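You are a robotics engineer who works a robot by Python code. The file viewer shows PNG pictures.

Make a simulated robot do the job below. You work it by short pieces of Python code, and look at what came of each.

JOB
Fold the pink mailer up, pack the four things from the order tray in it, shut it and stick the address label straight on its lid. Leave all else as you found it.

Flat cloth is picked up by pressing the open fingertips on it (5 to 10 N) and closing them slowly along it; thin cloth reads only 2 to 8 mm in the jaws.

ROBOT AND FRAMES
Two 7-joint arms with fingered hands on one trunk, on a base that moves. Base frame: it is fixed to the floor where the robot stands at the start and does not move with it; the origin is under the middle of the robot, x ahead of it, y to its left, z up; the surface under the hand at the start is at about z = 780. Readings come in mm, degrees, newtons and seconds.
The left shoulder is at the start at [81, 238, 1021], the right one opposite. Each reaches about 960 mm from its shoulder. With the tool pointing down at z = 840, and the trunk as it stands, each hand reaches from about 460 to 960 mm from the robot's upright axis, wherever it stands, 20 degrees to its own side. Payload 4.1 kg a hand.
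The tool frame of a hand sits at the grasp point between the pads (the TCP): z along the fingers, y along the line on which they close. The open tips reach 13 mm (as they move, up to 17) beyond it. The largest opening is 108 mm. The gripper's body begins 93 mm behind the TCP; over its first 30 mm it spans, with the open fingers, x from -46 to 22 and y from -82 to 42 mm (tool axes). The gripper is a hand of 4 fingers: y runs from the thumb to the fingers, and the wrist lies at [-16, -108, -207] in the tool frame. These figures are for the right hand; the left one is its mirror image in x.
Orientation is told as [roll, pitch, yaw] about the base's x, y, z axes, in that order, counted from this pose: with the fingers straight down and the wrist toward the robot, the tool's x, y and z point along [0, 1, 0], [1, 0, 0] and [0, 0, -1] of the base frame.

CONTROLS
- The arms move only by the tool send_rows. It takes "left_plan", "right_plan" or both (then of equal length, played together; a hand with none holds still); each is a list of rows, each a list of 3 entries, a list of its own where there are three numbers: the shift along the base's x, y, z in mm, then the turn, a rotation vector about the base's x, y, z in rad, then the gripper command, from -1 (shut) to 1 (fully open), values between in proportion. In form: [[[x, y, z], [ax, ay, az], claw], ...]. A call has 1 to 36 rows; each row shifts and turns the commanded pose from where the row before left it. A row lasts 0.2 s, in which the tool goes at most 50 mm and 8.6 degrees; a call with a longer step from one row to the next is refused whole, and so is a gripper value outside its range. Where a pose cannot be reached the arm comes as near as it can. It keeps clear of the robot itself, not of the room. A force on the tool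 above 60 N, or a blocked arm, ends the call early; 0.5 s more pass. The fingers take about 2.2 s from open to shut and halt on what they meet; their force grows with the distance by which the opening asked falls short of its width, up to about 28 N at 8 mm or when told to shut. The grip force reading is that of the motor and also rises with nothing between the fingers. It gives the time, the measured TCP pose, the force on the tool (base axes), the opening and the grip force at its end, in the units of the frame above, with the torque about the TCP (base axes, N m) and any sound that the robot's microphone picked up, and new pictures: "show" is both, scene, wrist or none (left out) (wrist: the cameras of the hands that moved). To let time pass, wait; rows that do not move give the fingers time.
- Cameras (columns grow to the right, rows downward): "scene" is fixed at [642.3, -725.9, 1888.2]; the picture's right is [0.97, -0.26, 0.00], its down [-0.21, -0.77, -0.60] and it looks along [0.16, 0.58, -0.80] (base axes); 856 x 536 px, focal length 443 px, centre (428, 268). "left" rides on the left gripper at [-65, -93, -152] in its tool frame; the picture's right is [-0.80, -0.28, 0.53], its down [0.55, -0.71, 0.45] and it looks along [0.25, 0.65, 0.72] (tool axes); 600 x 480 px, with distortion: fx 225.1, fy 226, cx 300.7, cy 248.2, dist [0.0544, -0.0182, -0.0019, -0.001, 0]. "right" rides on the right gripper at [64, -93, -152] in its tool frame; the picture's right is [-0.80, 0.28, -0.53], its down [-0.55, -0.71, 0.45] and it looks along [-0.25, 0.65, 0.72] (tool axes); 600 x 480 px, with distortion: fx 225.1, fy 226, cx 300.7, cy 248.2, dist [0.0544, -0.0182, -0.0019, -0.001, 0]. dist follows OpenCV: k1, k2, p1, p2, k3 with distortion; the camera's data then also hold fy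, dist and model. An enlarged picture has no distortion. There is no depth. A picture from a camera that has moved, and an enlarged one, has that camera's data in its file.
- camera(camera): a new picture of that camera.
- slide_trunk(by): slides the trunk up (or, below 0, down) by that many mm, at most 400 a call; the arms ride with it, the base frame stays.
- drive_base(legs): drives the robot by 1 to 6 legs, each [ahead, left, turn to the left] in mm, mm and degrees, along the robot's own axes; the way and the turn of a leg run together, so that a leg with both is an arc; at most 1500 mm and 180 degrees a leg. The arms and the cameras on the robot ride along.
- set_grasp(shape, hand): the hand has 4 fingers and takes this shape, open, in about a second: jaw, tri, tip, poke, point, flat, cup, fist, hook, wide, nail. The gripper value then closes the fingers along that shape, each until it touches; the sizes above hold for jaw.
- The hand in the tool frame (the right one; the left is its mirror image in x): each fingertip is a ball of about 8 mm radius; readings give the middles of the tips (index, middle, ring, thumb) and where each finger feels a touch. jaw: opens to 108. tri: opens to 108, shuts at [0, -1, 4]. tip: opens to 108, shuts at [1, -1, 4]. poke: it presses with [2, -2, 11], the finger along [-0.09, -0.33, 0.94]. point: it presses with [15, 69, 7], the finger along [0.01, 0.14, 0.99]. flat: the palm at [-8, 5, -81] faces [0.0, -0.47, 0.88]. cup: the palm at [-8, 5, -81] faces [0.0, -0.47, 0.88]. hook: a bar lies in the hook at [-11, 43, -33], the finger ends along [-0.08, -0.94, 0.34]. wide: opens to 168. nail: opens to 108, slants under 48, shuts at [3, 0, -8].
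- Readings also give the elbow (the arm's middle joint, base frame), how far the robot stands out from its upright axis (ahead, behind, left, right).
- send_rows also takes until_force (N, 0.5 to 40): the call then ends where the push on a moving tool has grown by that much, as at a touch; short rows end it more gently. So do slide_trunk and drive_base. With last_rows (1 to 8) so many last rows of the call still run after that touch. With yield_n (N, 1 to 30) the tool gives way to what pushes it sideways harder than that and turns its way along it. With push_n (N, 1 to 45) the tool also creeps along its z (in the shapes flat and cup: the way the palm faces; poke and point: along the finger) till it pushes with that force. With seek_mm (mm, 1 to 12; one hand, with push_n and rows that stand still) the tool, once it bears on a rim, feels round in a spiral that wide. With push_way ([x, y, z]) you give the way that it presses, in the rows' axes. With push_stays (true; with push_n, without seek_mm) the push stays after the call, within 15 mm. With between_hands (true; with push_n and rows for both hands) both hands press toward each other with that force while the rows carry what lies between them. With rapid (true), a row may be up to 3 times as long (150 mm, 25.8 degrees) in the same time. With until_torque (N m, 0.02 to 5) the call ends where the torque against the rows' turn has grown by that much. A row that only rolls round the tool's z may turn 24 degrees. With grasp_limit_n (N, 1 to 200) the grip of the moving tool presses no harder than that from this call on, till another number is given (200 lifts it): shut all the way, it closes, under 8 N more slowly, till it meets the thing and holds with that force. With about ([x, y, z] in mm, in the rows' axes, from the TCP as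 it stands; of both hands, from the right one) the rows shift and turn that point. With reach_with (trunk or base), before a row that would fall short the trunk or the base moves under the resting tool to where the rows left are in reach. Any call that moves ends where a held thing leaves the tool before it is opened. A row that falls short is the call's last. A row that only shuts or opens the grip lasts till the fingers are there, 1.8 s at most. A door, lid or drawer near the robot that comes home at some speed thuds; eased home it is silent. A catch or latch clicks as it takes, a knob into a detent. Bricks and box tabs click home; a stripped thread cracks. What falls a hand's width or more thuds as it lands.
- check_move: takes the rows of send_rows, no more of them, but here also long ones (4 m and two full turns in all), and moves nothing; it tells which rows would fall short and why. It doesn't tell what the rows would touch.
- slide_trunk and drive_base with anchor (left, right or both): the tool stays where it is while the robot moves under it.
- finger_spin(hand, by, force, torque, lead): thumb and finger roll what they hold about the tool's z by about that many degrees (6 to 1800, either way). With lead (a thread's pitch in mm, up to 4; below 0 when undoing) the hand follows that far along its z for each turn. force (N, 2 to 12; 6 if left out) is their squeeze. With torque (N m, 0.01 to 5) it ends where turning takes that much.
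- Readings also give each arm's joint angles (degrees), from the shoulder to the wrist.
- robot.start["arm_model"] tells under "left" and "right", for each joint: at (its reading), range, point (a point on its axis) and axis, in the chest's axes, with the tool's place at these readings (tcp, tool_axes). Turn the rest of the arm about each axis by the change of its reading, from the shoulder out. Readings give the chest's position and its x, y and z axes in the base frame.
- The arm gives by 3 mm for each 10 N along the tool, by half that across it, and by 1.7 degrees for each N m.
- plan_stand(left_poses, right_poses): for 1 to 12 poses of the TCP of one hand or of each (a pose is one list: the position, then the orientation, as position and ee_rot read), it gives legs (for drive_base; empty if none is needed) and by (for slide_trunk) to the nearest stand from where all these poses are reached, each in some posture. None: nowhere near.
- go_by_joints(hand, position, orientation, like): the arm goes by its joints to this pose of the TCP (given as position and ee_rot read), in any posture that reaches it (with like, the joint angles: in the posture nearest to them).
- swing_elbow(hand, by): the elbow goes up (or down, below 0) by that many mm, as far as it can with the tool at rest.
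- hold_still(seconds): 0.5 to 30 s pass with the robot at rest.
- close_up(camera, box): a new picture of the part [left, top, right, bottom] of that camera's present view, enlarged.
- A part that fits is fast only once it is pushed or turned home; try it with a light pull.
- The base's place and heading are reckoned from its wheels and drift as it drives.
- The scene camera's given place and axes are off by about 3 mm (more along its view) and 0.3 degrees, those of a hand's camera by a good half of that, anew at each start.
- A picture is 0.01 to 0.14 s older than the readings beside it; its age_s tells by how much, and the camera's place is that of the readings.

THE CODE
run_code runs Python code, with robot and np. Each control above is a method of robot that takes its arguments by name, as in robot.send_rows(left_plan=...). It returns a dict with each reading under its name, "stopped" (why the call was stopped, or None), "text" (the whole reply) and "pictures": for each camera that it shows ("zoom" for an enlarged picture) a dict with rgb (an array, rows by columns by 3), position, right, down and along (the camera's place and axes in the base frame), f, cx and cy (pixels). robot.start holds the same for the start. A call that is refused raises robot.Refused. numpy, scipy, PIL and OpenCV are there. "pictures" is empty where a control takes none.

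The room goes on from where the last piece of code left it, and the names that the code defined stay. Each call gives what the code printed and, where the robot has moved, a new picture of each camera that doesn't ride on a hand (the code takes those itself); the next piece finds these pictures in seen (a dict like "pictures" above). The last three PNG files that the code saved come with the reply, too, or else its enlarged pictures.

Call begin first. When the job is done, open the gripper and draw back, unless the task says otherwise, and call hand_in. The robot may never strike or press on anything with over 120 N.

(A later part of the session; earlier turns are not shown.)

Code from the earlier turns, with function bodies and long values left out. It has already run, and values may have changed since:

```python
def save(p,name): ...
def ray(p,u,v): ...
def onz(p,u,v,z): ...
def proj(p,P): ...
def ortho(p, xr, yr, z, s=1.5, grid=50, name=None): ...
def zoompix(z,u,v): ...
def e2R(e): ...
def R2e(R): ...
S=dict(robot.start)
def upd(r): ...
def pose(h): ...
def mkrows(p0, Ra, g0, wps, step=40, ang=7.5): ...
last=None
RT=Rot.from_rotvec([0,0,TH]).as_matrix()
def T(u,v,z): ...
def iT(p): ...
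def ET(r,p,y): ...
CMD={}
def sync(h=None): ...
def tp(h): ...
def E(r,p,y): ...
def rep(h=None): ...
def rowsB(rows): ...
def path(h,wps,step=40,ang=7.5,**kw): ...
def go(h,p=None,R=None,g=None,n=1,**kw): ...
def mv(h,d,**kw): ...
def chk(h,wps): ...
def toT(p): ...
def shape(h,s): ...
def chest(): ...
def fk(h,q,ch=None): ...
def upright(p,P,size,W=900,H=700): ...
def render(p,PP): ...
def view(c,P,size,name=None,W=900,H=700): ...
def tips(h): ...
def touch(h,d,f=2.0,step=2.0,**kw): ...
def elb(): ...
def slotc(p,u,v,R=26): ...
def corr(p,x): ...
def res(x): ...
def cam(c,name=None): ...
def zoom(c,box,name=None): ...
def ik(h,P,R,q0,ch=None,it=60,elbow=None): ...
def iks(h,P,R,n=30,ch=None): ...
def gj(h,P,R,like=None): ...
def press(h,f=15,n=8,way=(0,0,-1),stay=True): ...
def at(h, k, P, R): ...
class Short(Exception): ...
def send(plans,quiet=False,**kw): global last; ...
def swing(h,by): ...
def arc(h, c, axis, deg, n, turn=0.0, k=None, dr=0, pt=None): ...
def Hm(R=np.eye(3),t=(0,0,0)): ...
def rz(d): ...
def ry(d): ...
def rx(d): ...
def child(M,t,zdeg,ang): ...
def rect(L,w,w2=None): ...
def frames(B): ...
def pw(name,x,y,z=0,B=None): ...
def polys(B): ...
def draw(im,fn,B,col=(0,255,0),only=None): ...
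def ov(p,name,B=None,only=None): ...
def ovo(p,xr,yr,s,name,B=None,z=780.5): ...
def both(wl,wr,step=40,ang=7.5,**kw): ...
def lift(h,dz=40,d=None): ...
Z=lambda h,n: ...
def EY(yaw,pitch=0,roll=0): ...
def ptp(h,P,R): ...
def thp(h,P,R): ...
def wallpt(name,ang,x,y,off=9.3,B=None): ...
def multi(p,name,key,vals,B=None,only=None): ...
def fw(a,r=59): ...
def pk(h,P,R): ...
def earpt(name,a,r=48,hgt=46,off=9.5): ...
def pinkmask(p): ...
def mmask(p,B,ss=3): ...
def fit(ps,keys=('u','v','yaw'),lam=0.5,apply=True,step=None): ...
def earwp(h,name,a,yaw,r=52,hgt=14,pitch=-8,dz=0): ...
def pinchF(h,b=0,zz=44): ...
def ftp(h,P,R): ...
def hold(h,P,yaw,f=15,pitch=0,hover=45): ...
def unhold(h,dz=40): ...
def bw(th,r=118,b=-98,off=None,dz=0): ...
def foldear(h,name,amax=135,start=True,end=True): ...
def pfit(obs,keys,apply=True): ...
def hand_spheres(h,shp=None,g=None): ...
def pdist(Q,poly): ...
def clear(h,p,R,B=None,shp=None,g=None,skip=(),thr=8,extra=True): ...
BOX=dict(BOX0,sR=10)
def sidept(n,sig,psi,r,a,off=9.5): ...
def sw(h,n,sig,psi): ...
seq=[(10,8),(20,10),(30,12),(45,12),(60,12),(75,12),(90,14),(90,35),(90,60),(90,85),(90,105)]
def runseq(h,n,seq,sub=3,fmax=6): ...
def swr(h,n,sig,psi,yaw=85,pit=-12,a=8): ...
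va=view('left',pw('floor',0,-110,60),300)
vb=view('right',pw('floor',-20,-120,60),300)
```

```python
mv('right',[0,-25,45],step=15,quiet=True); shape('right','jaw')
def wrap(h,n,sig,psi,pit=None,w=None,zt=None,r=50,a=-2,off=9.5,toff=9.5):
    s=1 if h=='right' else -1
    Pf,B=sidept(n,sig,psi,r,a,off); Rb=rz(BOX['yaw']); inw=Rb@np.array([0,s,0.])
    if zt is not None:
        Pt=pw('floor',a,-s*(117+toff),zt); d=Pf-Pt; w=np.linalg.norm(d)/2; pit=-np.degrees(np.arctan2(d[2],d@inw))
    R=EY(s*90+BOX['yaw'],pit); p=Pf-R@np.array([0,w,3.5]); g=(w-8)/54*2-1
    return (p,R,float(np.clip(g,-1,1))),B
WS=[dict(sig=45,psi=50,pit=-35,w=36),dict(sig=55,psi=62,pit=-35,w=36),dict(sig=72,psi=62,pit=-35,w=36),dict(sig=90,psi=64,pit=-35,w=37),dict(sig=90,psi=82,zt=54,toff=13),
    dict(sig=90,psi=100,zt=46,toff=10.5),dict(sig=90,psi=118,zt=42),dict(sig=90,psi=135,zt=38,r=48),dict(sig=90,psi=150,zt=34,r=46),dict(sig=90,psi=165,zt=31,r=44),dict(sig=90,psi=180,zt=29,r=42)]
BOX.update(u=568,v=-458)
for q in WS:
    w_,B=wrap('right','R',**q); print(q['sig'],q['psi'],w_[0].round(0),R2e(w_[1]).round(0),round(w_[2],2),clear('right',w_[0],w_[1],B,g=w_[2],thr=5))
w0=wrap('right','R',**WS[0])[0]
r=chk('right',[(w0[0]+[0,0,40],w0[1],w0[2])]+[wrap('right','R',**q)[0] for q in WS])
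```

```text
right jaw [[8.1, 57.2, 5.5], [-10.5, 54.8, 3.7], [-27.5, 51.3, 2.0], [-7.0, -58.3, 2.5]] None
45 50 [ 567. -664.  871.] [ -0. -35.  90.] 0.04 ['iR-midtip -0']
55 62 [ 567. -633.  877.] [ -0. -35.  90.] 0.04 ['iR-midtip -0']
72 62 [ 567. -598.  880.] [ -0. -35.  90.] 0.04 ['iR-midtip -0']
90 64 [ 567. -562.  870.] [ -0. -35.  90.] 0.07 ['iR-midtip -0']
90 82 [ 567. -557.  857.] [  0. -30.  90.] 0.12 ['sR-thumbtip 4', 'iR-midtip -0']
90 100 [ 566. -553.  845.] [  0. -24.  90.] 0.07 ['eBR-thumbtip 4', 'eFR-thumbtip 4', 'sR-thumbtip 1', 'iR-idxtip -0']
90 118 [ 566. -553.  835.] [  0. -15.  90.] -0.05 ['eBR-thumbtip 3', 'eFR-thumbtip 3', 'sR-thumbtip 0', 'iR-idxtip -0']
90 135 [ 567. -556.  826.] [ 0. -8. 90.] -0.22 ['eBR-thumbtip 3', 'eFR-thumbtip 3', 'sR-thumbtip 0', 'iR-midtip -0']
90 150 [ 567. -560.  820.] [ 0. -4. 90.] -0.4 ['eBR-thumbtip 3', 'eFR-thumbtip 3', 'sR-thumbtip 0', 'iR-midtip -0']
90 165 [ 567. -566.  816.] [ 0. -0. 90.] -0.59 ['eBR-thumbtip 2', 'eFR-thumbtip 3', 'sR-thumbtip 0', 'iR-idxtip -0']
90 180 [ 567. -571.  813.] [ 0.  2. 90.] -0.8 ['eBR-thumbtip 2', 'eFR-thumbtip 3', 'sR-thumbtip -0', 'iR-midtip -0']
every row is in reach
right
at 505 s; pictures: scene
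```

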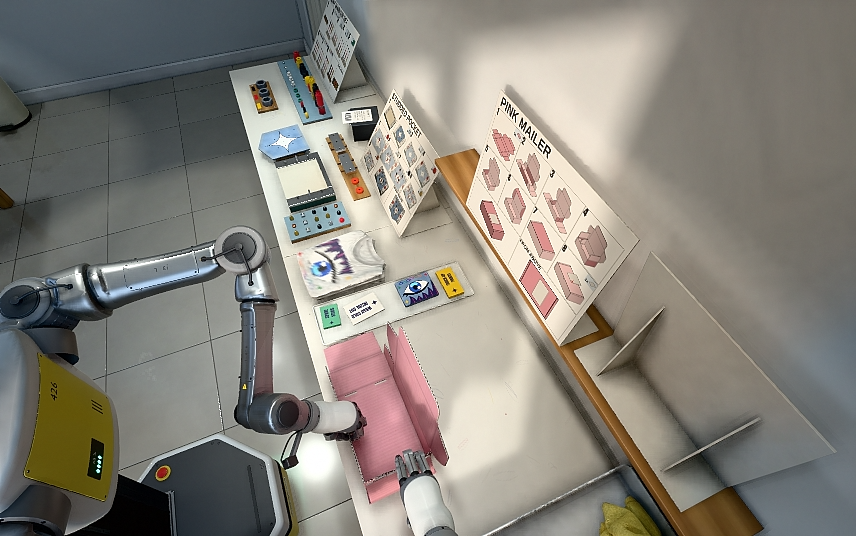

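```python
def runwrap(h,n,WS,fmax=9,sub=4):
    for q in WS:
        w_,B=wrap(h,n,**q); path(h,[(w_[0],w_[1],w_[2],sub),(None,None,None,1)],quiet=True,grasp_limit_n=25)
        F=RT.T@np.array(S[h+'_contact_force']); print(q['sig'],q['psi'],F.round(1),S[h+'_gripper_width'],S[h+'_grip_force'],[l for l in last['text'].split('\n') if l.startswith(h+'_touch')])
        BOX.update(B)
        if np.linalg.norm(F)>fmax: print('FORCE'); return False
    return True
path('right',[(w0[0]+[0,0,55],w0[1],w0[2],5),(w0[0],None,None,4)])
runwrap('right','R',WS[1:7])
va=view('left',pw('floor',0,-90,50),280); ov(va,'a.png'); vb=view('right',pw('floor',-20,-100,50),260); ov(vb,'b.png'); rep()
```

```text
R p [ 566.6 -662.8  872.9] e [ -0.4 -35.1  90.4] F [0.6 0.4 0.2] w 55.5 gf 0.1 q [49, 61, -61, 54, -22, 84, 72] so 611.0
55 62 [-0.2  0.8 -0.9] 56.2 0.0 []
72 62 [-0.2 -0.7 -0.1] 55.8 0.1 []
90 64 [-0.2 -1.2  0.1] 57.8 0.1 ['right_touch: [-, [-9.5, 35.6, 12.6], -, -]']
90 82 [0.4 0.7 2. ] 60.2 0.0 ['right_touch: [-, [-6.8, 37.7, 12.9], -, -]']
90 100 [ 0.3 -0.3  1.5] 58.4 0.1 ['right_touch: [-, [-6.9, 35.7, 12.6], -, -]']
90 118 [0.5 0.5 2.2] 51.9 0.0 ['right_touch: [-, [-7.3, 32.1, 12.6], -, -]']
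L p [ 489.1 -456.7  823.3] e [ 0.1 -0.1 -5.3] F [-0.2  1.4 12. ] w 7.2 gf 19.9 q [90, 21, -100, 111, 44, -78, 116] so 578.0
R p [ 564.5 -553.7  838.2] e [ -0.6 -14.9  90.6] F [0.5 0.5 2.2] w 51.9 gf 0.0 q [57, 60, -70, 72, -40, 61, 89] so 578.0
at 517 s; pictures: scene, a.png, b.png
```

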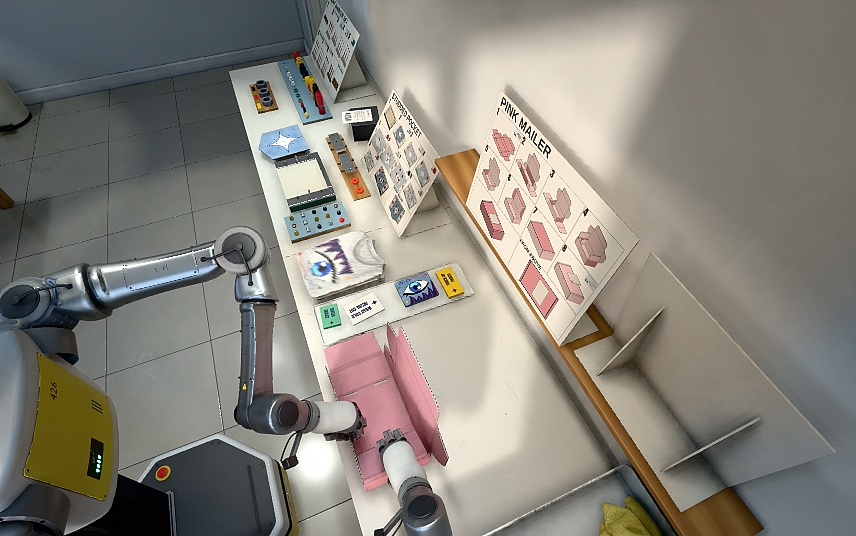

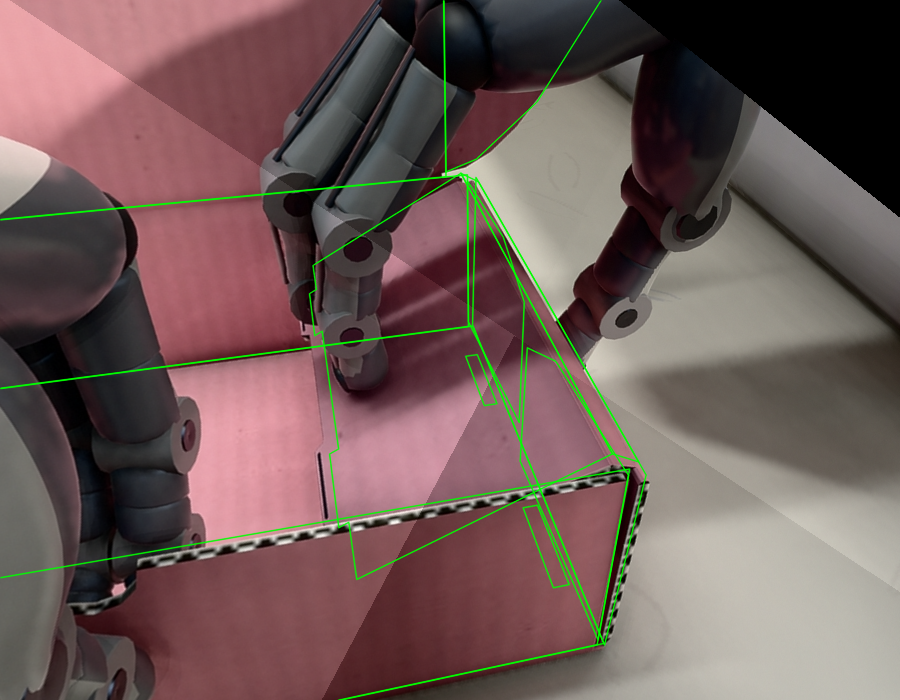

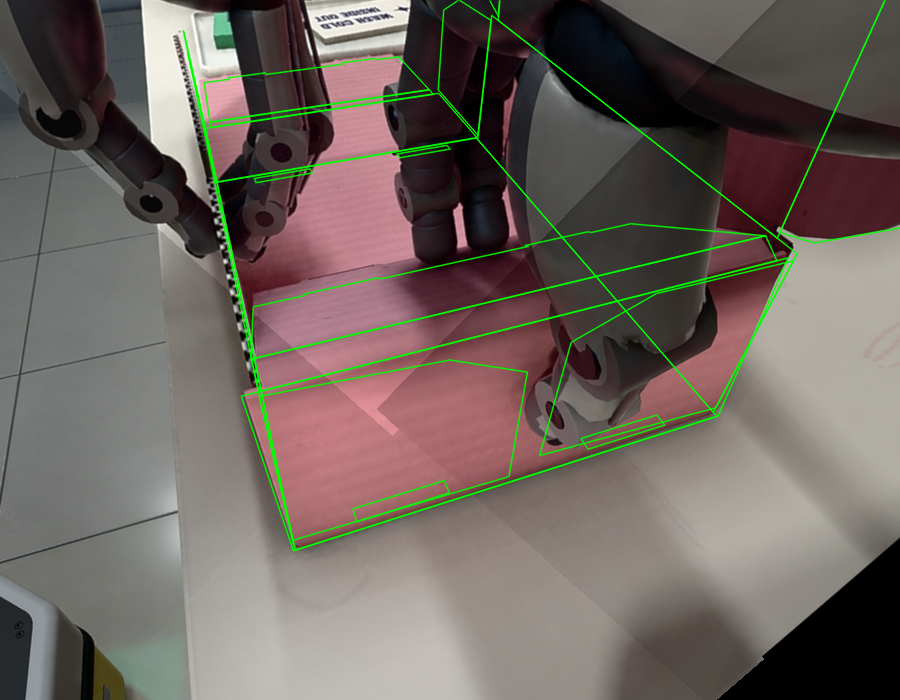

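```python
runwrap('right','R',WS[7:])
print(S['right_fingertips'])
va=view('left',pw('floor',0,-100,30),220); save(va,'a.png'); vb=view('right',pw('floor',-20,-100,50),260); ov(vb,'b.png'); rep()
```

```text
90 135 [ 0.6 -1.   3.5] 39.1 2.9 ['right_touch: [[8.8, 22.0, 7.7], [-6.6, 23.9, 10.7], [-27.2, 19.0, 5.8], [-1.6, -19.6, 3.4]]']
90 150 [-0.3 -1.4 -0.1] 33.1 8.3 ['right_touch: [[8.5, 17.0, 7.1], [-10.3, 17.6, 5.8], -, [-1.2, -14.1, 2.5]]']
90 165 [ 0.6 -5.   4.2] 20.6 5.6 ['right_touch: [[7.8, 7.3, 3.8], -, -, [0.2, -8.0, 1.8]]']
90 180 [2.6 0.  4.1] 14.2 17.2 ['right_touch: [[7.8, 6.4, 4.1], [-10.1, 7.4, 1.9], -, [0.5, -2.4, 0.5]]']
[[8.4, 11.1, 3.3], [-9.4, 11.9, 1.7], [-27.1, 15.0, -1.2], [0.7, -9.7, 0.8]]
L p [ 490.  -455.5  824. ] e [ 0.1 -0.1 -5.3] F [-1.9  1.9 11.6] w 7.9 gf 20.0 q [90, 21, -100, 111, 44, -78, 116] so 573.0
R p [ 565.9 -573.5  816.9] e [-0.5  2.  90.4] F [2.6 0.  4.1] w 14.2 gf 17.2 q [66, 60, -79, 74, -53, 59, 100] so 573.0
at 523 s; pictures: scene, a.png, b.png
```

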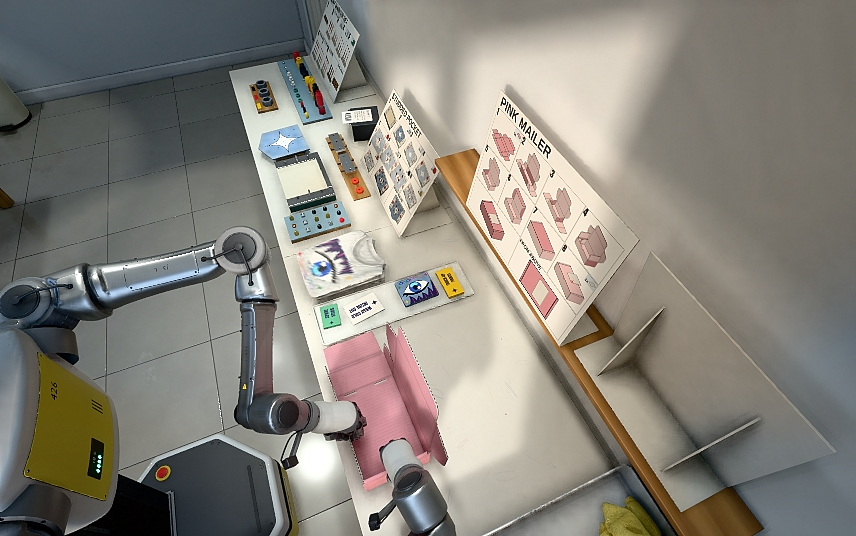

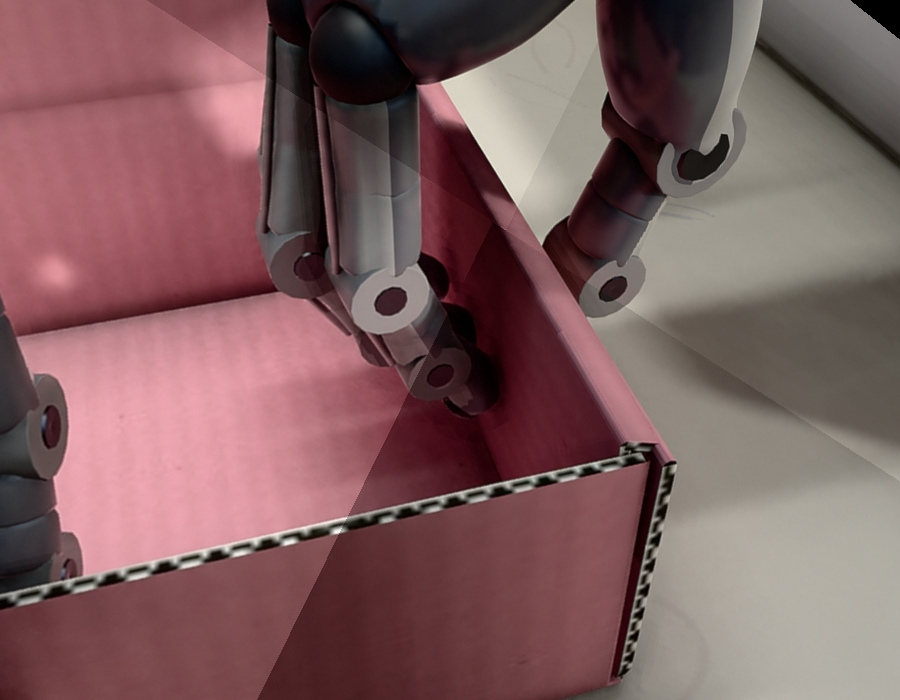

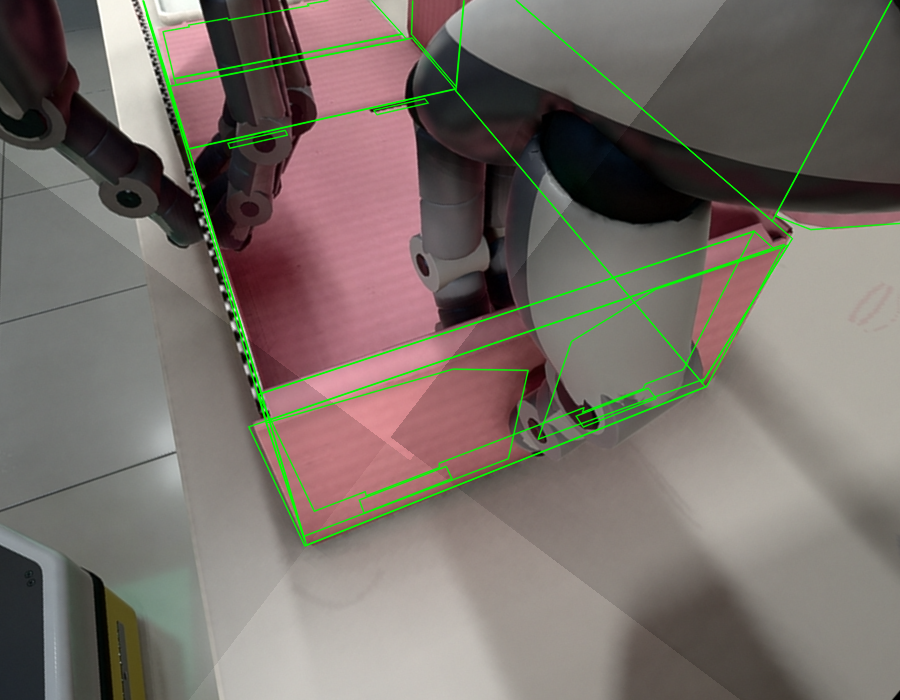

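```python
go('right',g=-1,n=3,grasp_limit_n=200); print([l for l in last['text'].split('\n') if not l.startswith(('left_','chest'))])
send({'right':Z('right',4)}); print(S['right_fingertips'])
va=view('left',pw('floor',-45,-108,35),130); save(va,'a.png');
```

```text
R p [ 566.3 -573.2  817.3] e [-0.5  1.9 90.3] F [2.6 0.8 1.6] w 11.5 gf 28.5 q [66, 60, -79, 73, -53, 59, 100] so 572.0
    right_touch: [[9.6, 6.4, 3.0], [-10.7, 5.7, 2.4], [-27.3, 5.6, -0.8], [0.6, -2.5, 0.4]]
['time: 524.1', 'right_position: [639.7, -489.9, 817.3]', 'right_ee_rot: [-0.5, 1.9, 98.2]', 'right_contact_force: [2.5, 1.2, 1.6]', 'right_mean force: [2.58, 0.42, 2.92]', 'right_wrist_torque: [0.06, 0.02, -0.01]', 'right_gripper_width: 11.5', 'right_grip_force: 28.5', 'right_shape: jaw', 'right_fingertips: [[9.9, 10.6, 3.0], [-9.9, 11.4, 2.5], [-26.9, 13.4, -1.0], [0.7, -9.7, 0.8]]', 'right_touch: [[9.6, 6.4, 3.0], [-10.7, 5.7, 2.4], [-27.3, 5.6, -0.8], [0.6, -2.5, 0.4]]', 'right_joint angles: [65.7, 60.1, -79.1, 73.4, -53.2, 59.4, 99.7]', 'right_elbow: [409.3, -789.2, 1100.2]', "right joints allow a turn about the tool's z of: [50.0, -290.0]", 'trunk travel left (down, up): [-637.0, 303.0]', 'robot x, y, heading: [-25.6, -344.3, 7.7]', 'stands out: [714.0, 289.0, 314.0, 572.0]']
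R p [ 564.7 -571.7  815.6] e [-0.4  1.9 90.5] F [2.6 1.4 4.7] w 10.4 gf 27.9 q [66, 60, -79, 73, -53, 60, 100] so 572.0
    right_touch: [[9.3, 5.9, 4.2], [-10.2, 6.4, 1.8], [-27.2, 6.7, -1.2], [1.9, -4.4, 0.8]]
[[9.5, 10.6, 3.2], [-9.9, 11.4, 2.5], [-26.8, 12.5, -1.0], [0.7, -9.7, 0.8]]
at 525 s; pictures: scene, a.png
```

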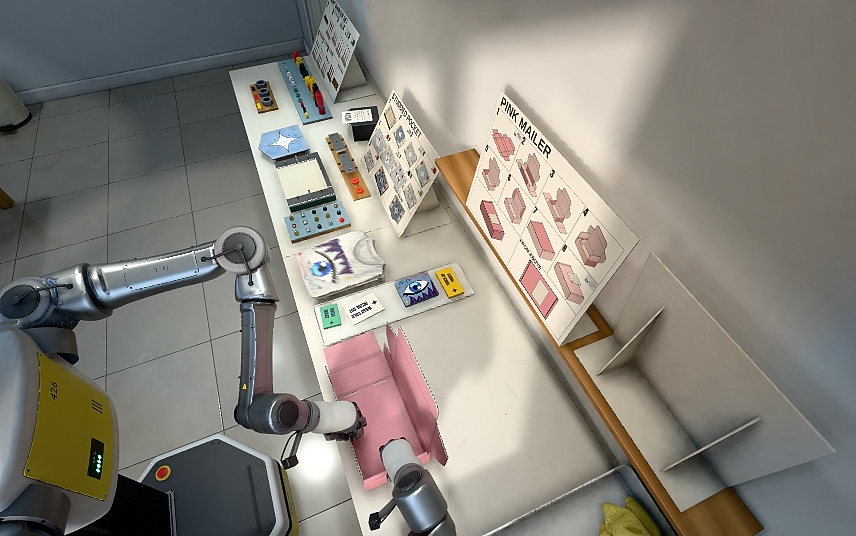

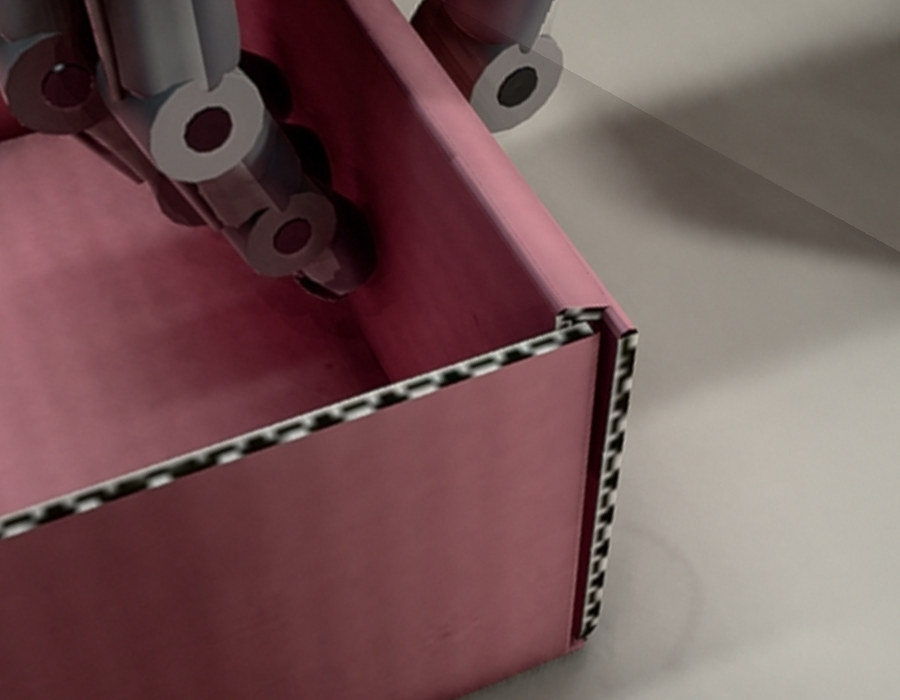

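```python
LOG=[]
go('right',g=-0.6,n=6); send({'right':Z('right',3)}); print(S['right_fingertips'],list(last.keys()))
va=view('left',pw('floor',-35,-108,35),150); save(va,'a.png');
```

```text
R p [ 565.1 -572.7  816.3] e [-0.4  2.  90.4] F [0.2 1.3 0. ] w 25.7 gf 0.0 q [66, 60, -79, 74, -53, 59, 100] so 572.0
    right_touch: [-, [-10.3, 11.1, 2.7], [-27.9, 11.0, 0.0], -]
R p [ 565.3 -572.5  816.2] e [-0.3  2.  90.4] F [-0.2  1.4  1.2] w 22.7 gf 0.0 q [66, 60, -79, 74, -53, 59, 100] so 572.0
    right_touch: [[9.5, 9.0, 5.4], [-10.3, 10.3, 2.6], -, -]
[[10.3, 15.7, 4.5], [-9.3, 15.2, 2.1], [-26.9, 16.0, -1.1], [0.3, -14.9, 0.9]] ['stopped', 'text', 'time', 'left_position', 'left_ee_rot', 'left_contact_force', 'left_mean force', 'left_still pressing with', 'left_wrist_torque', 'left_gripper_width', 'left_grip_force', 'left_shape', 'left_fingertips', 'left_touch', 'left_joint angles', 'left_elbow', 'right_position', 'right_ee_rot', 'right_contact_force', 'right_mean force', 'right_wrist_torque', 'right_gripper_width', 'right_grip_force', 'right_shape', 'right_fingertips', 'right_touch', 'right_joint angles', 'right_elbow', "right joints allow a turn about the tool's z of", 'trunk travel left (down, up)', 'robot x, y, heading', 'stands out', 'chest position', 'chest axes', 'pictures']
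at 529 s; pictures: scene, a.png
```

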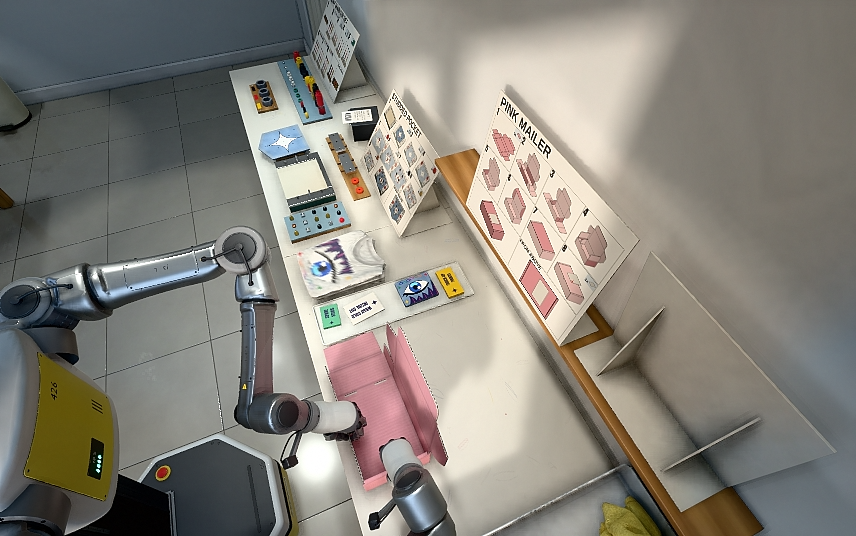

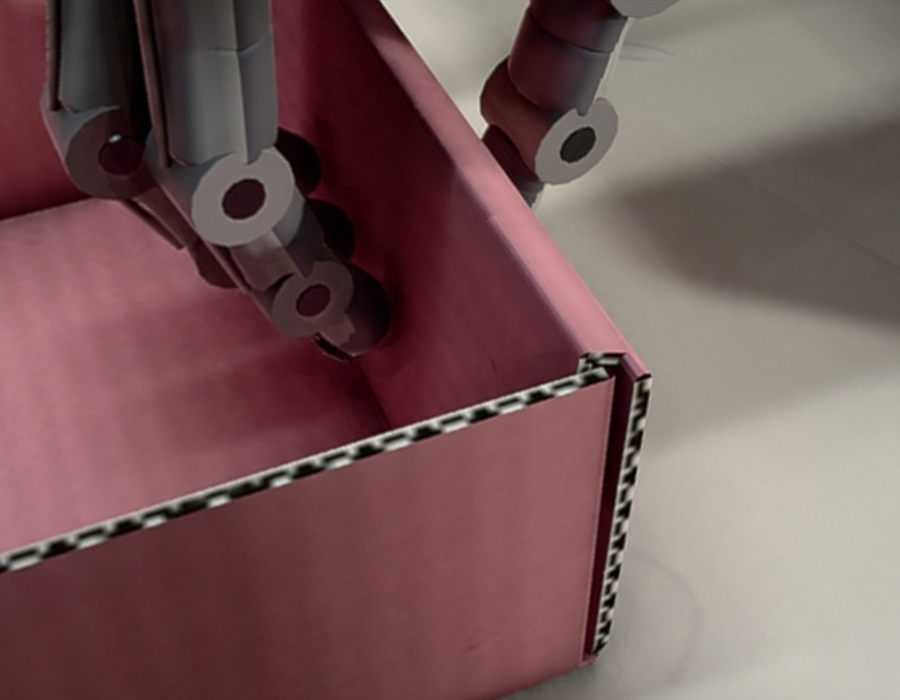

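```python
def sounds(r=None):
    r=r or last; print('  keys+',[ (k,r[k]) for k in r if any(w in k for w in('sound','hear','micro','click'))], [l for l in r['text'].split('\n') if any(w in l for w in('sound','hear','micro','click','thud'))])
sync('right'); p,R=CMD['right']
go('right',p+[0,1,-12],EY(90,0),n=5)
go('right',g=-1,n=5); send({'right':Z('right',3)}); sounds(); print(S['right_fingertips'])
p,R=CMD['right']
go('right',p+[0,1.5,-2],EY(90,8),n=6); sounds(); print(S['right_fingertips'])
va=view('left',pw('floor',-35,-108,35),150); save(va,'a.png');
```

```text
R p [ 564.4 -570.3  802.4] e [ 0.2  0.1 90. ] F [-0.   0.4  1.2] w 22.3 gf 0.1 q [64, 59, -78, 72, -52, 59, 98] so 571.0
    right_touch: [[9.9, 9.9, 5.1], -, -, -]
R p [ 565.  -572.   801.2] e [ 0.2  0.2 89.9] F [ 1.1 -3.2  0.9] w 11.2 gf 27.5 q [64, 59, -78, 72, -52, 59, 98] so 571.0
    right_touch: [[9.9, 5.2, 3.1], [-8.6, 4.6, 2.3], [-28.3, 6.5, 0.5], [0.4, -3.5, 1.3]]
R p [ 565.  -571.9  801.2] e [ 0.2  0.2 89.9] F [ 0.6 -2.9 -0.9] w 11.1 gf 27.7 q [64, 59, -78, 72, -52, 59, 98] so 571.0
    right_touch: [[10.6, 5.4, 2.9], [-9.8, 4.9, 2.4], [-27.9, 6.0, 0.4], [1.2, -4.0, 1.3]]
  keys+ [] []
[[9.8, 9.9, 3.0], [-9.7, 11.0, 2.4], [-28.4, 11.2, 0.4], [0.4, -8.9, 1.4]]
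R p [ 564.7 -569.9  802.5] e [ 0.2  7.8 90.1] F [-0.  -4.4  0.3] w 10.8 gf 28.1 q [69, 58, -83, 73, -58, 59, 105] so 562.0
    right_touch: [[9.0, 4.1, 3.0], [-10.1, 4.0, 1.1], [-28.0, 3.7, 0.0], [0.7, -4.7, 1.1]]
  keys+ [] []
[[8.8, 9.3, 2.7], [-10.2, 10.4, 0.6], [-28.9, 9.4, -1.6], [1.5, -10.5, 2.2]]
at 535 s; pictures: scene, a.png
```

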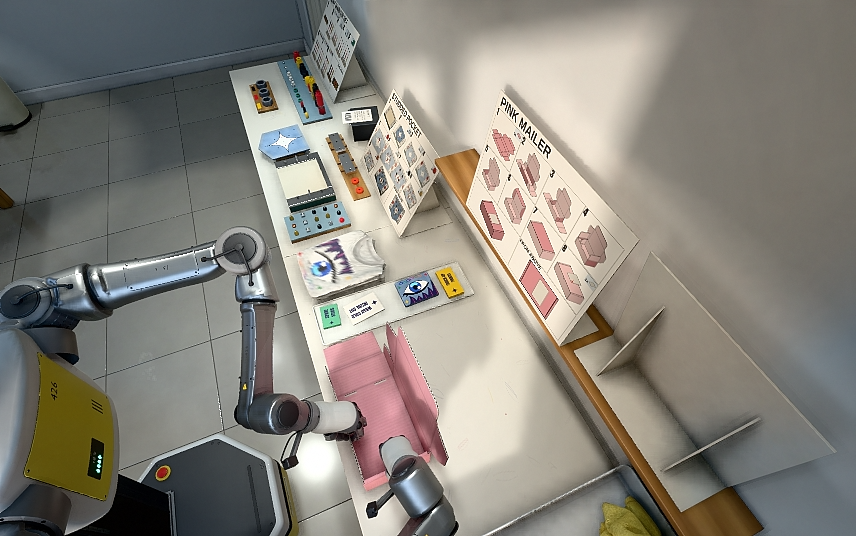

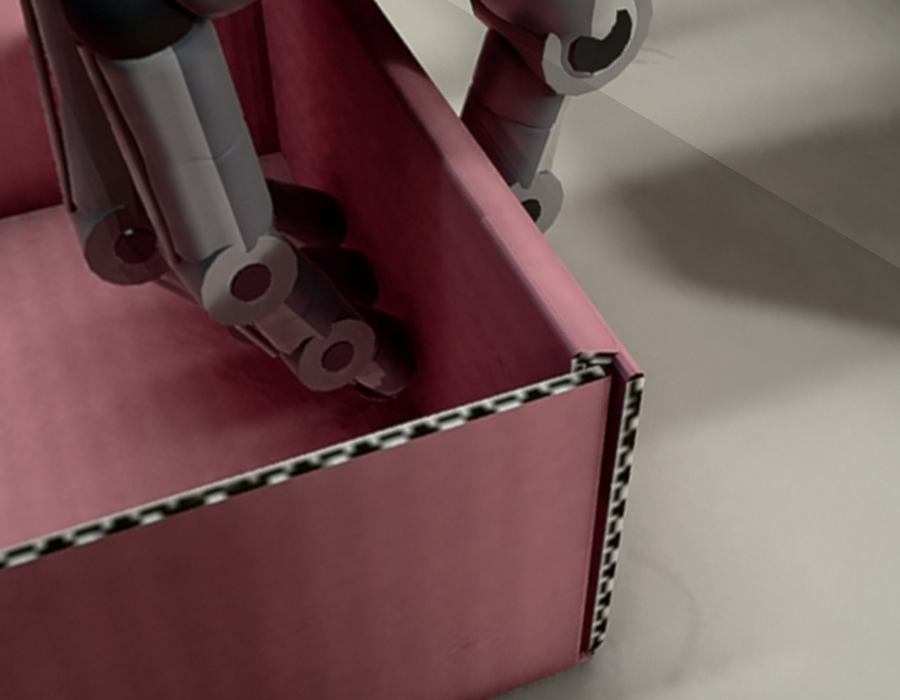

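```python
go('right',CMD['right'][0]+[0,-1.5,0],EY(90,3),n=3)
go('left',g=-0.3,n=6,quiet=True); unhold('left',80)
go('left',[500,-360,930],E(0,0,-35),quiet=True); shape('left','point')
RL=EY(-72,0); Pp=np.array([560,-420,835.]); print(clear('left',ptp('left',Pp,RL),RL,thr=15))
path('left',[(ptp('left',Pp+[0,0,70],RL),RL,None),(ptp('left',Pp,RL),RL,None)])
va=view('left',pw('floor',0,-108,30),190,'a.png'); vb=view('left',pw('floor',-40,-108,5),80,'b.png')
```

```text
R p [ 565.9 -571.   802.2] e [ 0.   3.1 90.1] F [ 0.1 -0.9 -0.4] w 10.8 gf 28.3 q [66, 59, -80, 73, -54, 59, 100] so 568.0
    right_touch: [[9.3, 5.1, 3.5], [-10.1, 5.4, 1.8], [-27.9, 5.4, 0.3], [1.2, -4.5, 0.9]]
!! off by left [-0.5 -1.  -7.1]
!! off by left [ 0.2  1.6 -6.2]
L p [ 488.2 -458.   913.9] e [-0.1 -0.1 -5.4] F [ 0.9 -0.2  0.5] w 35.9 gf 0.2 q [97, 26, -92, 116, 54, -82, 113] so 570.0
left point [[-15.4, 69.3, -0.4], [11.0, -6.8, -57.3], [26.6, -11.5, -62.0], [-12.1, 37.0, -30.0]] None
[]
L p [ 554.  -354.8  833.2] e [ -0.1   0.1 -72.3] F [ 0.2 -0.2 -0.3] w 103.7 gf 0.1 q [91, 43, -100, 106, 82, -27, 13] so 570.0
at 546 s; pictures: scene, a.png, b.png
```

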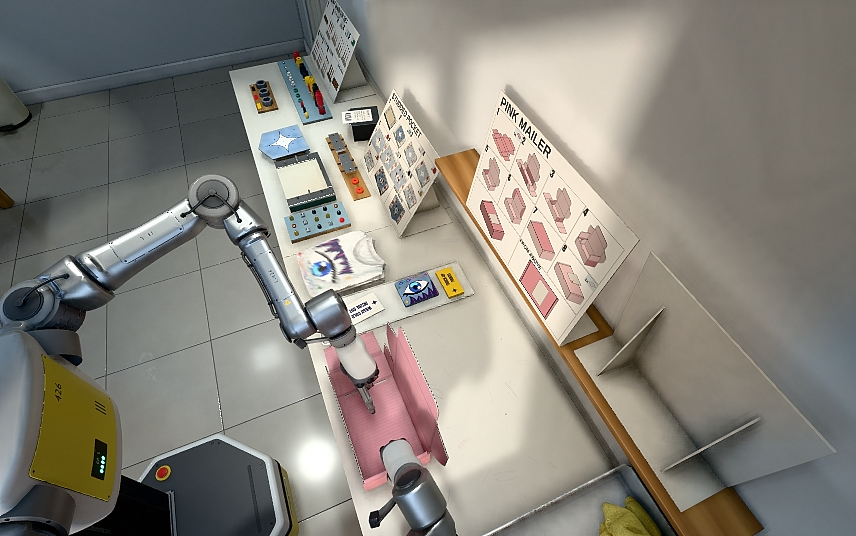

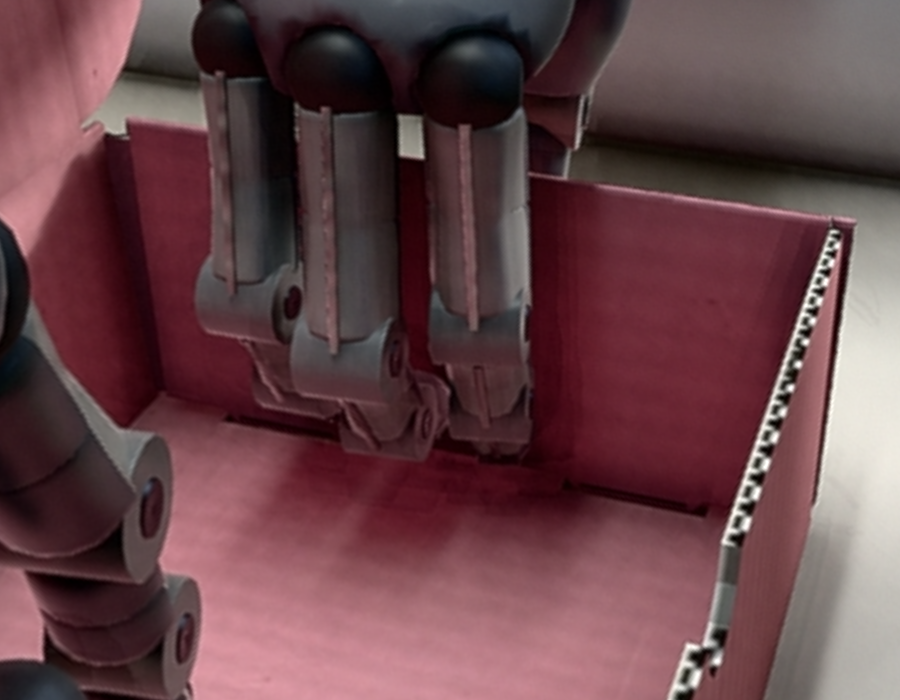

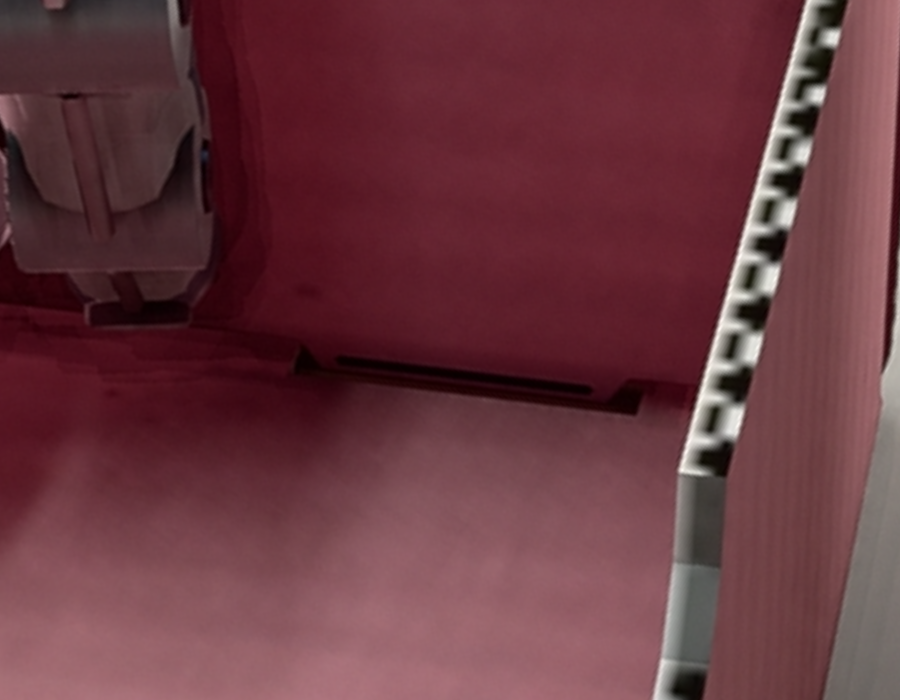

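```python
pfit([(va,'floor',-41,-109,638,502),(va,'F',68.5,115,836,232),(va,'B',69,-115,105,125),(va,'floor',76.5,-109,160,392)],('u','v','yaw'),apply=False)
send({'right':Z('right',3)},grasp_limit_n=8)
RL=EY(-30,0); Pp=pw('floor',-48,-112,72+8)
path('left',[(ptp('left',[550,-430,900],EY(-60,0)),EY(-60,0),None),(ptp('left',Pp+[-10,30,40],RL),RL,None),(ptp('left',Pp+[0,0,12],RL),RL,None)],step=25)
touch('left',[0,0,-18],3,step=1.5); sounds(); print(tips('left')[0],Pp)
vb=view('left',pw('floor',-40,-108,45),150,'a.png'); view('right',pw('floor',-40,-112,70),130,'b.png');
```

```text
{'u': 568.2, 'v': -458.1, 'yaw': -0.6} res mm [ 0.   0.6 -0.4 -1.1  2.  -2.3 -1.6  2.3]
R p [ 564.9 -570.   802.3] e [ 0.   3.1 90.1] F [-1.   0.1  1.7] w 9.8 gf 8.4 q [66, 60, -80, 74, -54, 59, 101] so 570.0
    right_touch: [[8.5, 3.7, 4.3], [-9.6, 4.0, 1.8], [-26.5, 3.7, 0.2], [0.7, -5.1, 2.2]]
L p [ 470.4 -527.4  875.4] e [ -0.    0.2 -30.1] F [1.  1.2 0.1] w 103.7 gf 0.1 q [93, 20, -92, 110, 47, -68, 93] so 570.0
>> ["stopped in row 12 (left hand): the force on the tool changed by as much as was asked; the commanded pose now lies on the row's line, as far along as t"]
L p [ 470.9 -526.8  857.7] e [ -0.1  -0.3 -30.3] F [ 0.1 -1.4  3.1] w 0.2 gf 0.0 q [91, 19, -93, 110, 44, -68, 93] so 571.0
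    left_touch: [[-13.0, 66.9, 5.1], -, -, -]
  keys+ [] []
[ 522.53 -573.57  857.88] [ 520.59 -570.25  861.  ]
at 553 s; pictures: scene, a.png, b.png
```

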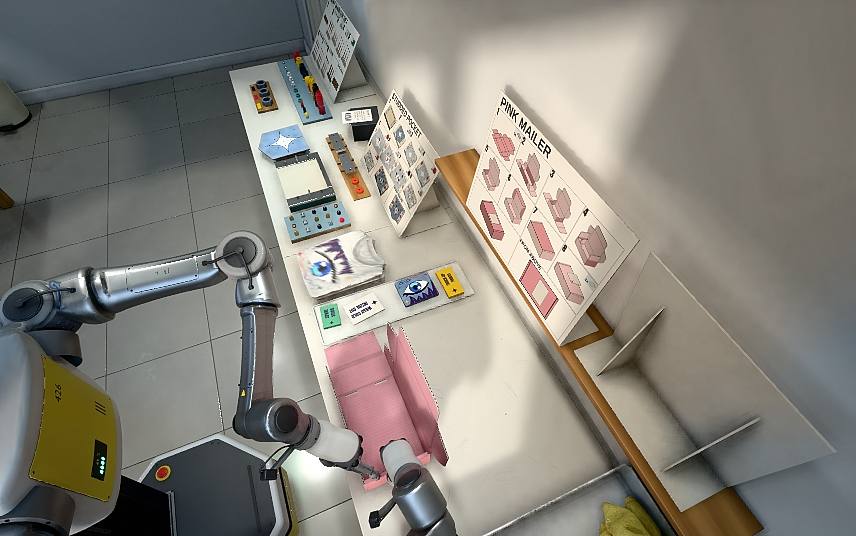

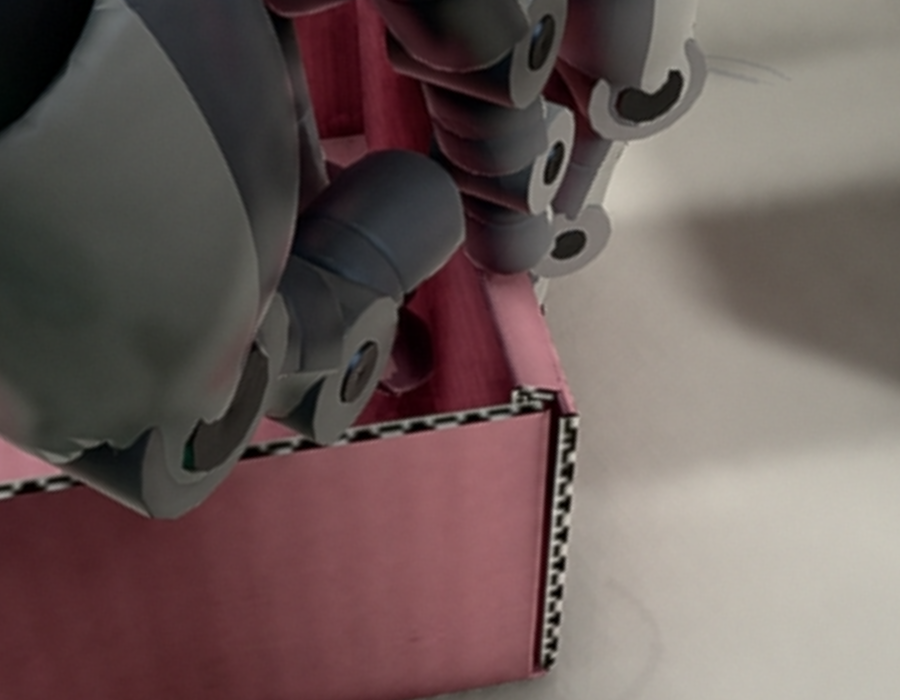

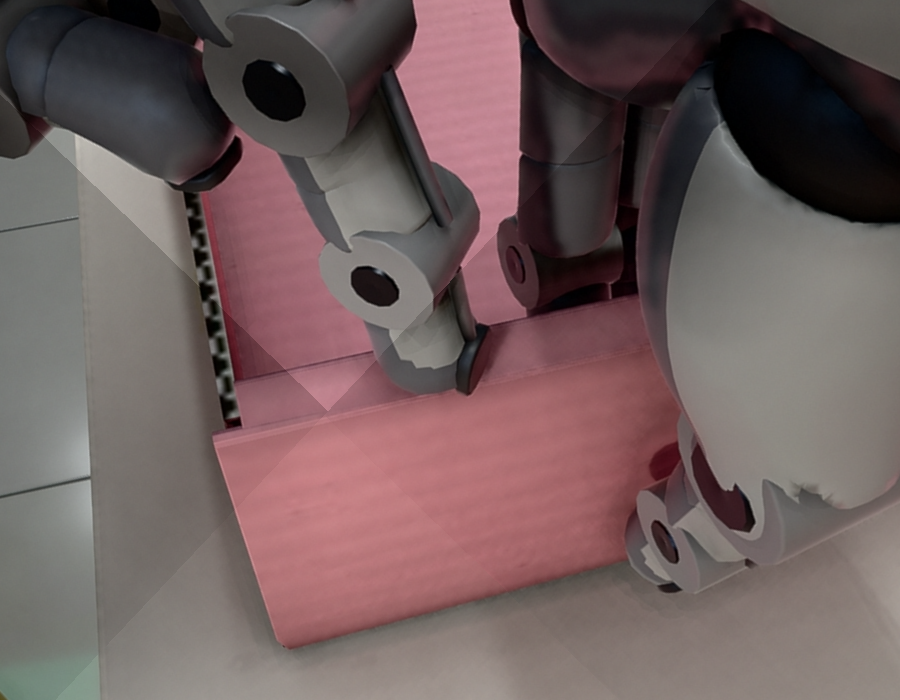

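```python
mv('left',[0,0,5],quiet=True); mv('left',[-1,4,0],quiet=True)
touch('left',[0,0,-10],3,step=1.5,quiet=True); print(tips('left')[0])
for f in (10,18):
    press('left',f,n=6,stay=True); sounds(); print(tips('left')[0])
vb=view('left',pw('floor',-55,-108,55),110,'a.png'); view('right',pw('floor',-40,-112,70),130,'b.png');
```

```text
>> ["stopped in row 6 (left hand): the force on the tool changed by as much as was asked; the commanded pose now lies on the row's line, as far along as th"]
[ 521.47 -570.9   860.61]
L p [ 470.4 -521.7  858.6] e [ -0.4  -1.4 -30. ] F [-1.1  1.1  9.8] w 0.0 gf 0.1 q [90, 20, -93, 110, 42, -68, 94] so 570.0
    left_touch: [[-13.6, 71.5, 5.0], -, -, -]
  keys+ [] []
[ 521.43 -568.38  860.76]
>> ['heard: click, click']
L p [ 469.7 -523.2  855.1] e [ -0.6  -2.5 -30.1] F [-3.   2.9 16.2] w 103.7 gf 0.1 q [89, 20, -93, 110, 40, -68, 95] so 569.0
    left_touch: [[-12.8, 73.8, 5.3], -, -, -]
  keys+ [('heard', 'click, click')] ['heard: click, click']
[ 520.47 -570.07  859.3 ]
at 560 s; pictures: scene, a.png, b.png
```

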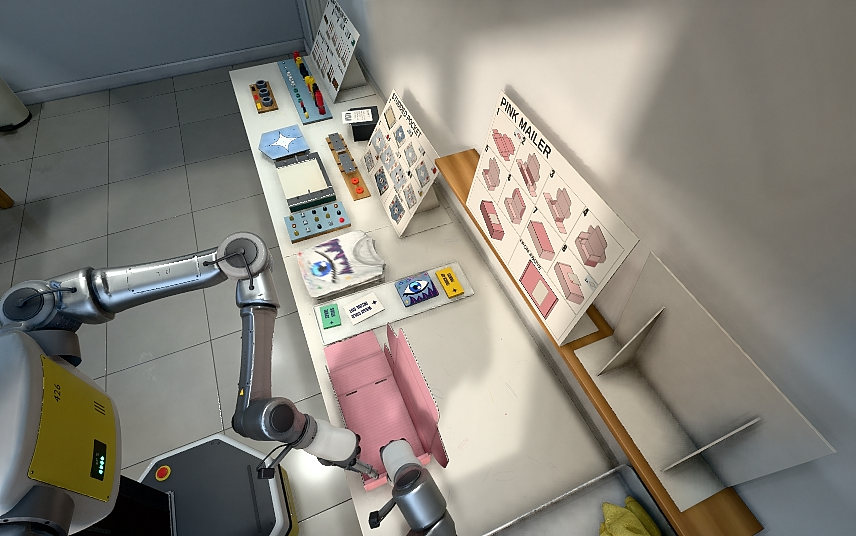

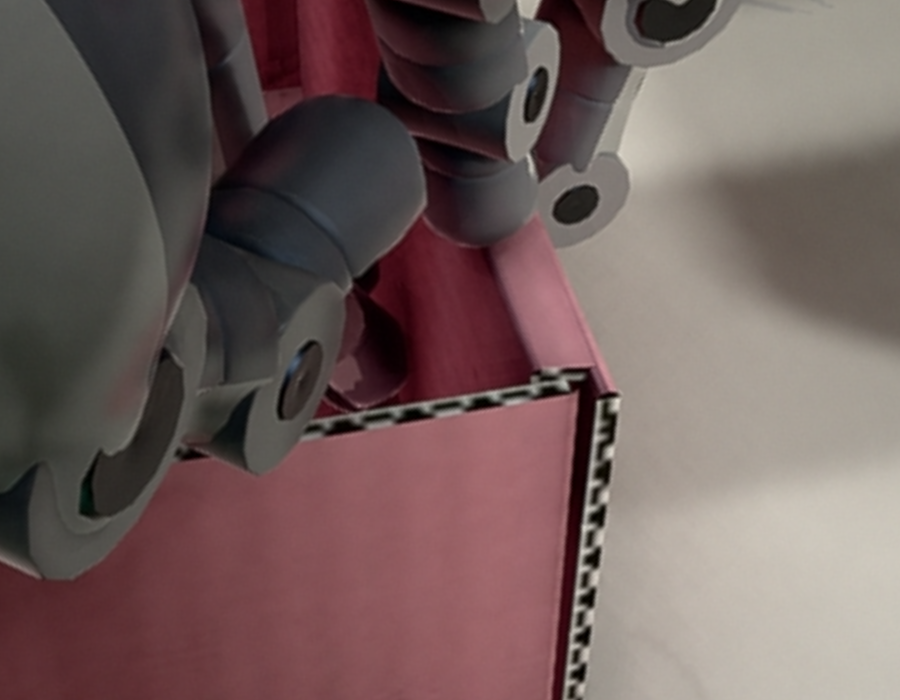

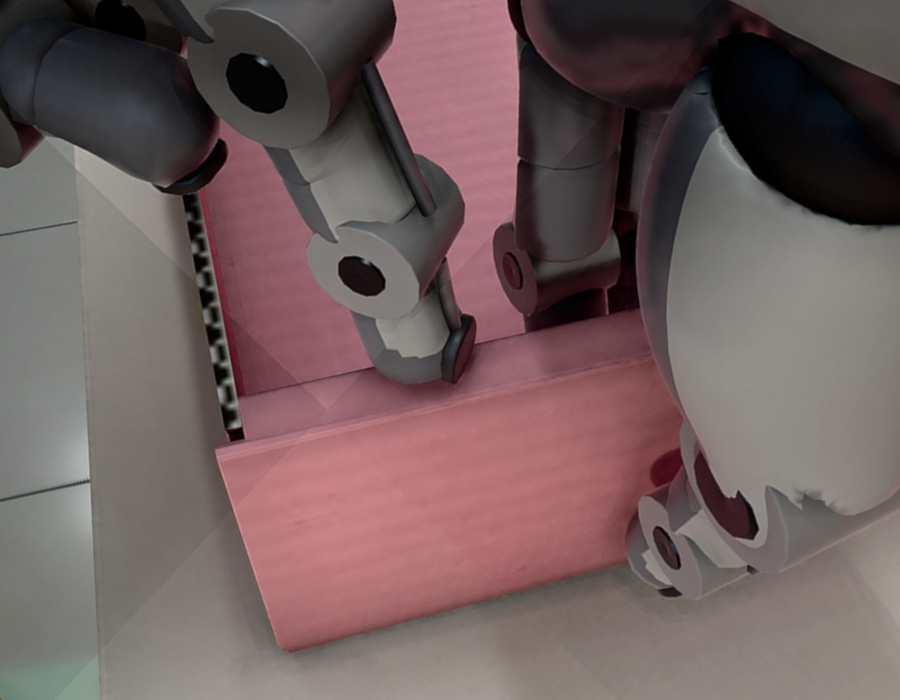

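```python
unhold('left',30)
go('right',g=-0.3,n=7); send({'right':Z('right',3)})
RL=EY(-72,0); Pp=np.array([560,-420,845.])
path('left',[(ptp('left',[550,-440,905],EY(-55,0)),EY(-55,0),None),(ptp('left',Pp,RL),RL,None)])
BOX.update(sR=90,tR=90,iR=90,eFR=90,eBR=90,F=90,B=89)
va=view('left',pw('floor',0,-108,30),210,'a.png'); vb=view('right',pw('floor',0,60,30),380); ov(vb,'b.png')
```

```text
!! off by left [ 0.3  1.1 -8.9]
L p [ 466.5 -522.   892.1] e [ -0.1  -0.1 -30.2] F [ 0.3 -0.5 -0.3] w 103.7 gf 0.0 q [93, 21, -90, 112, 48, -70, 92] so 571.0
R p [ 565.4 -571.7  802.8] e [ 0.   3.1 90. ] F [-0.3  1.   0.1] w 37.7 gf 0.1 q [66, 60, -80, 74, -54, 59, 101] so 571.0
R p [ 565.4 -571.7  802.8] e [ 0.   3.1 90. ] F [-0.8  0.1 -0.3] w 37.7 gf 0.1 q [66, 60, -80, 74, -54, 59, 101] so 571.0
L p [ 550.8 -351.4  844.8] e [  0.1   0.3 -72.4] F [-1.1 -1.4  0.6] w 103.7 gf 0.1 q [91, 44, -100, 107, 82, -27, 14] so 570.0
at 567 s; pictures: scene, a.png, b.png
```

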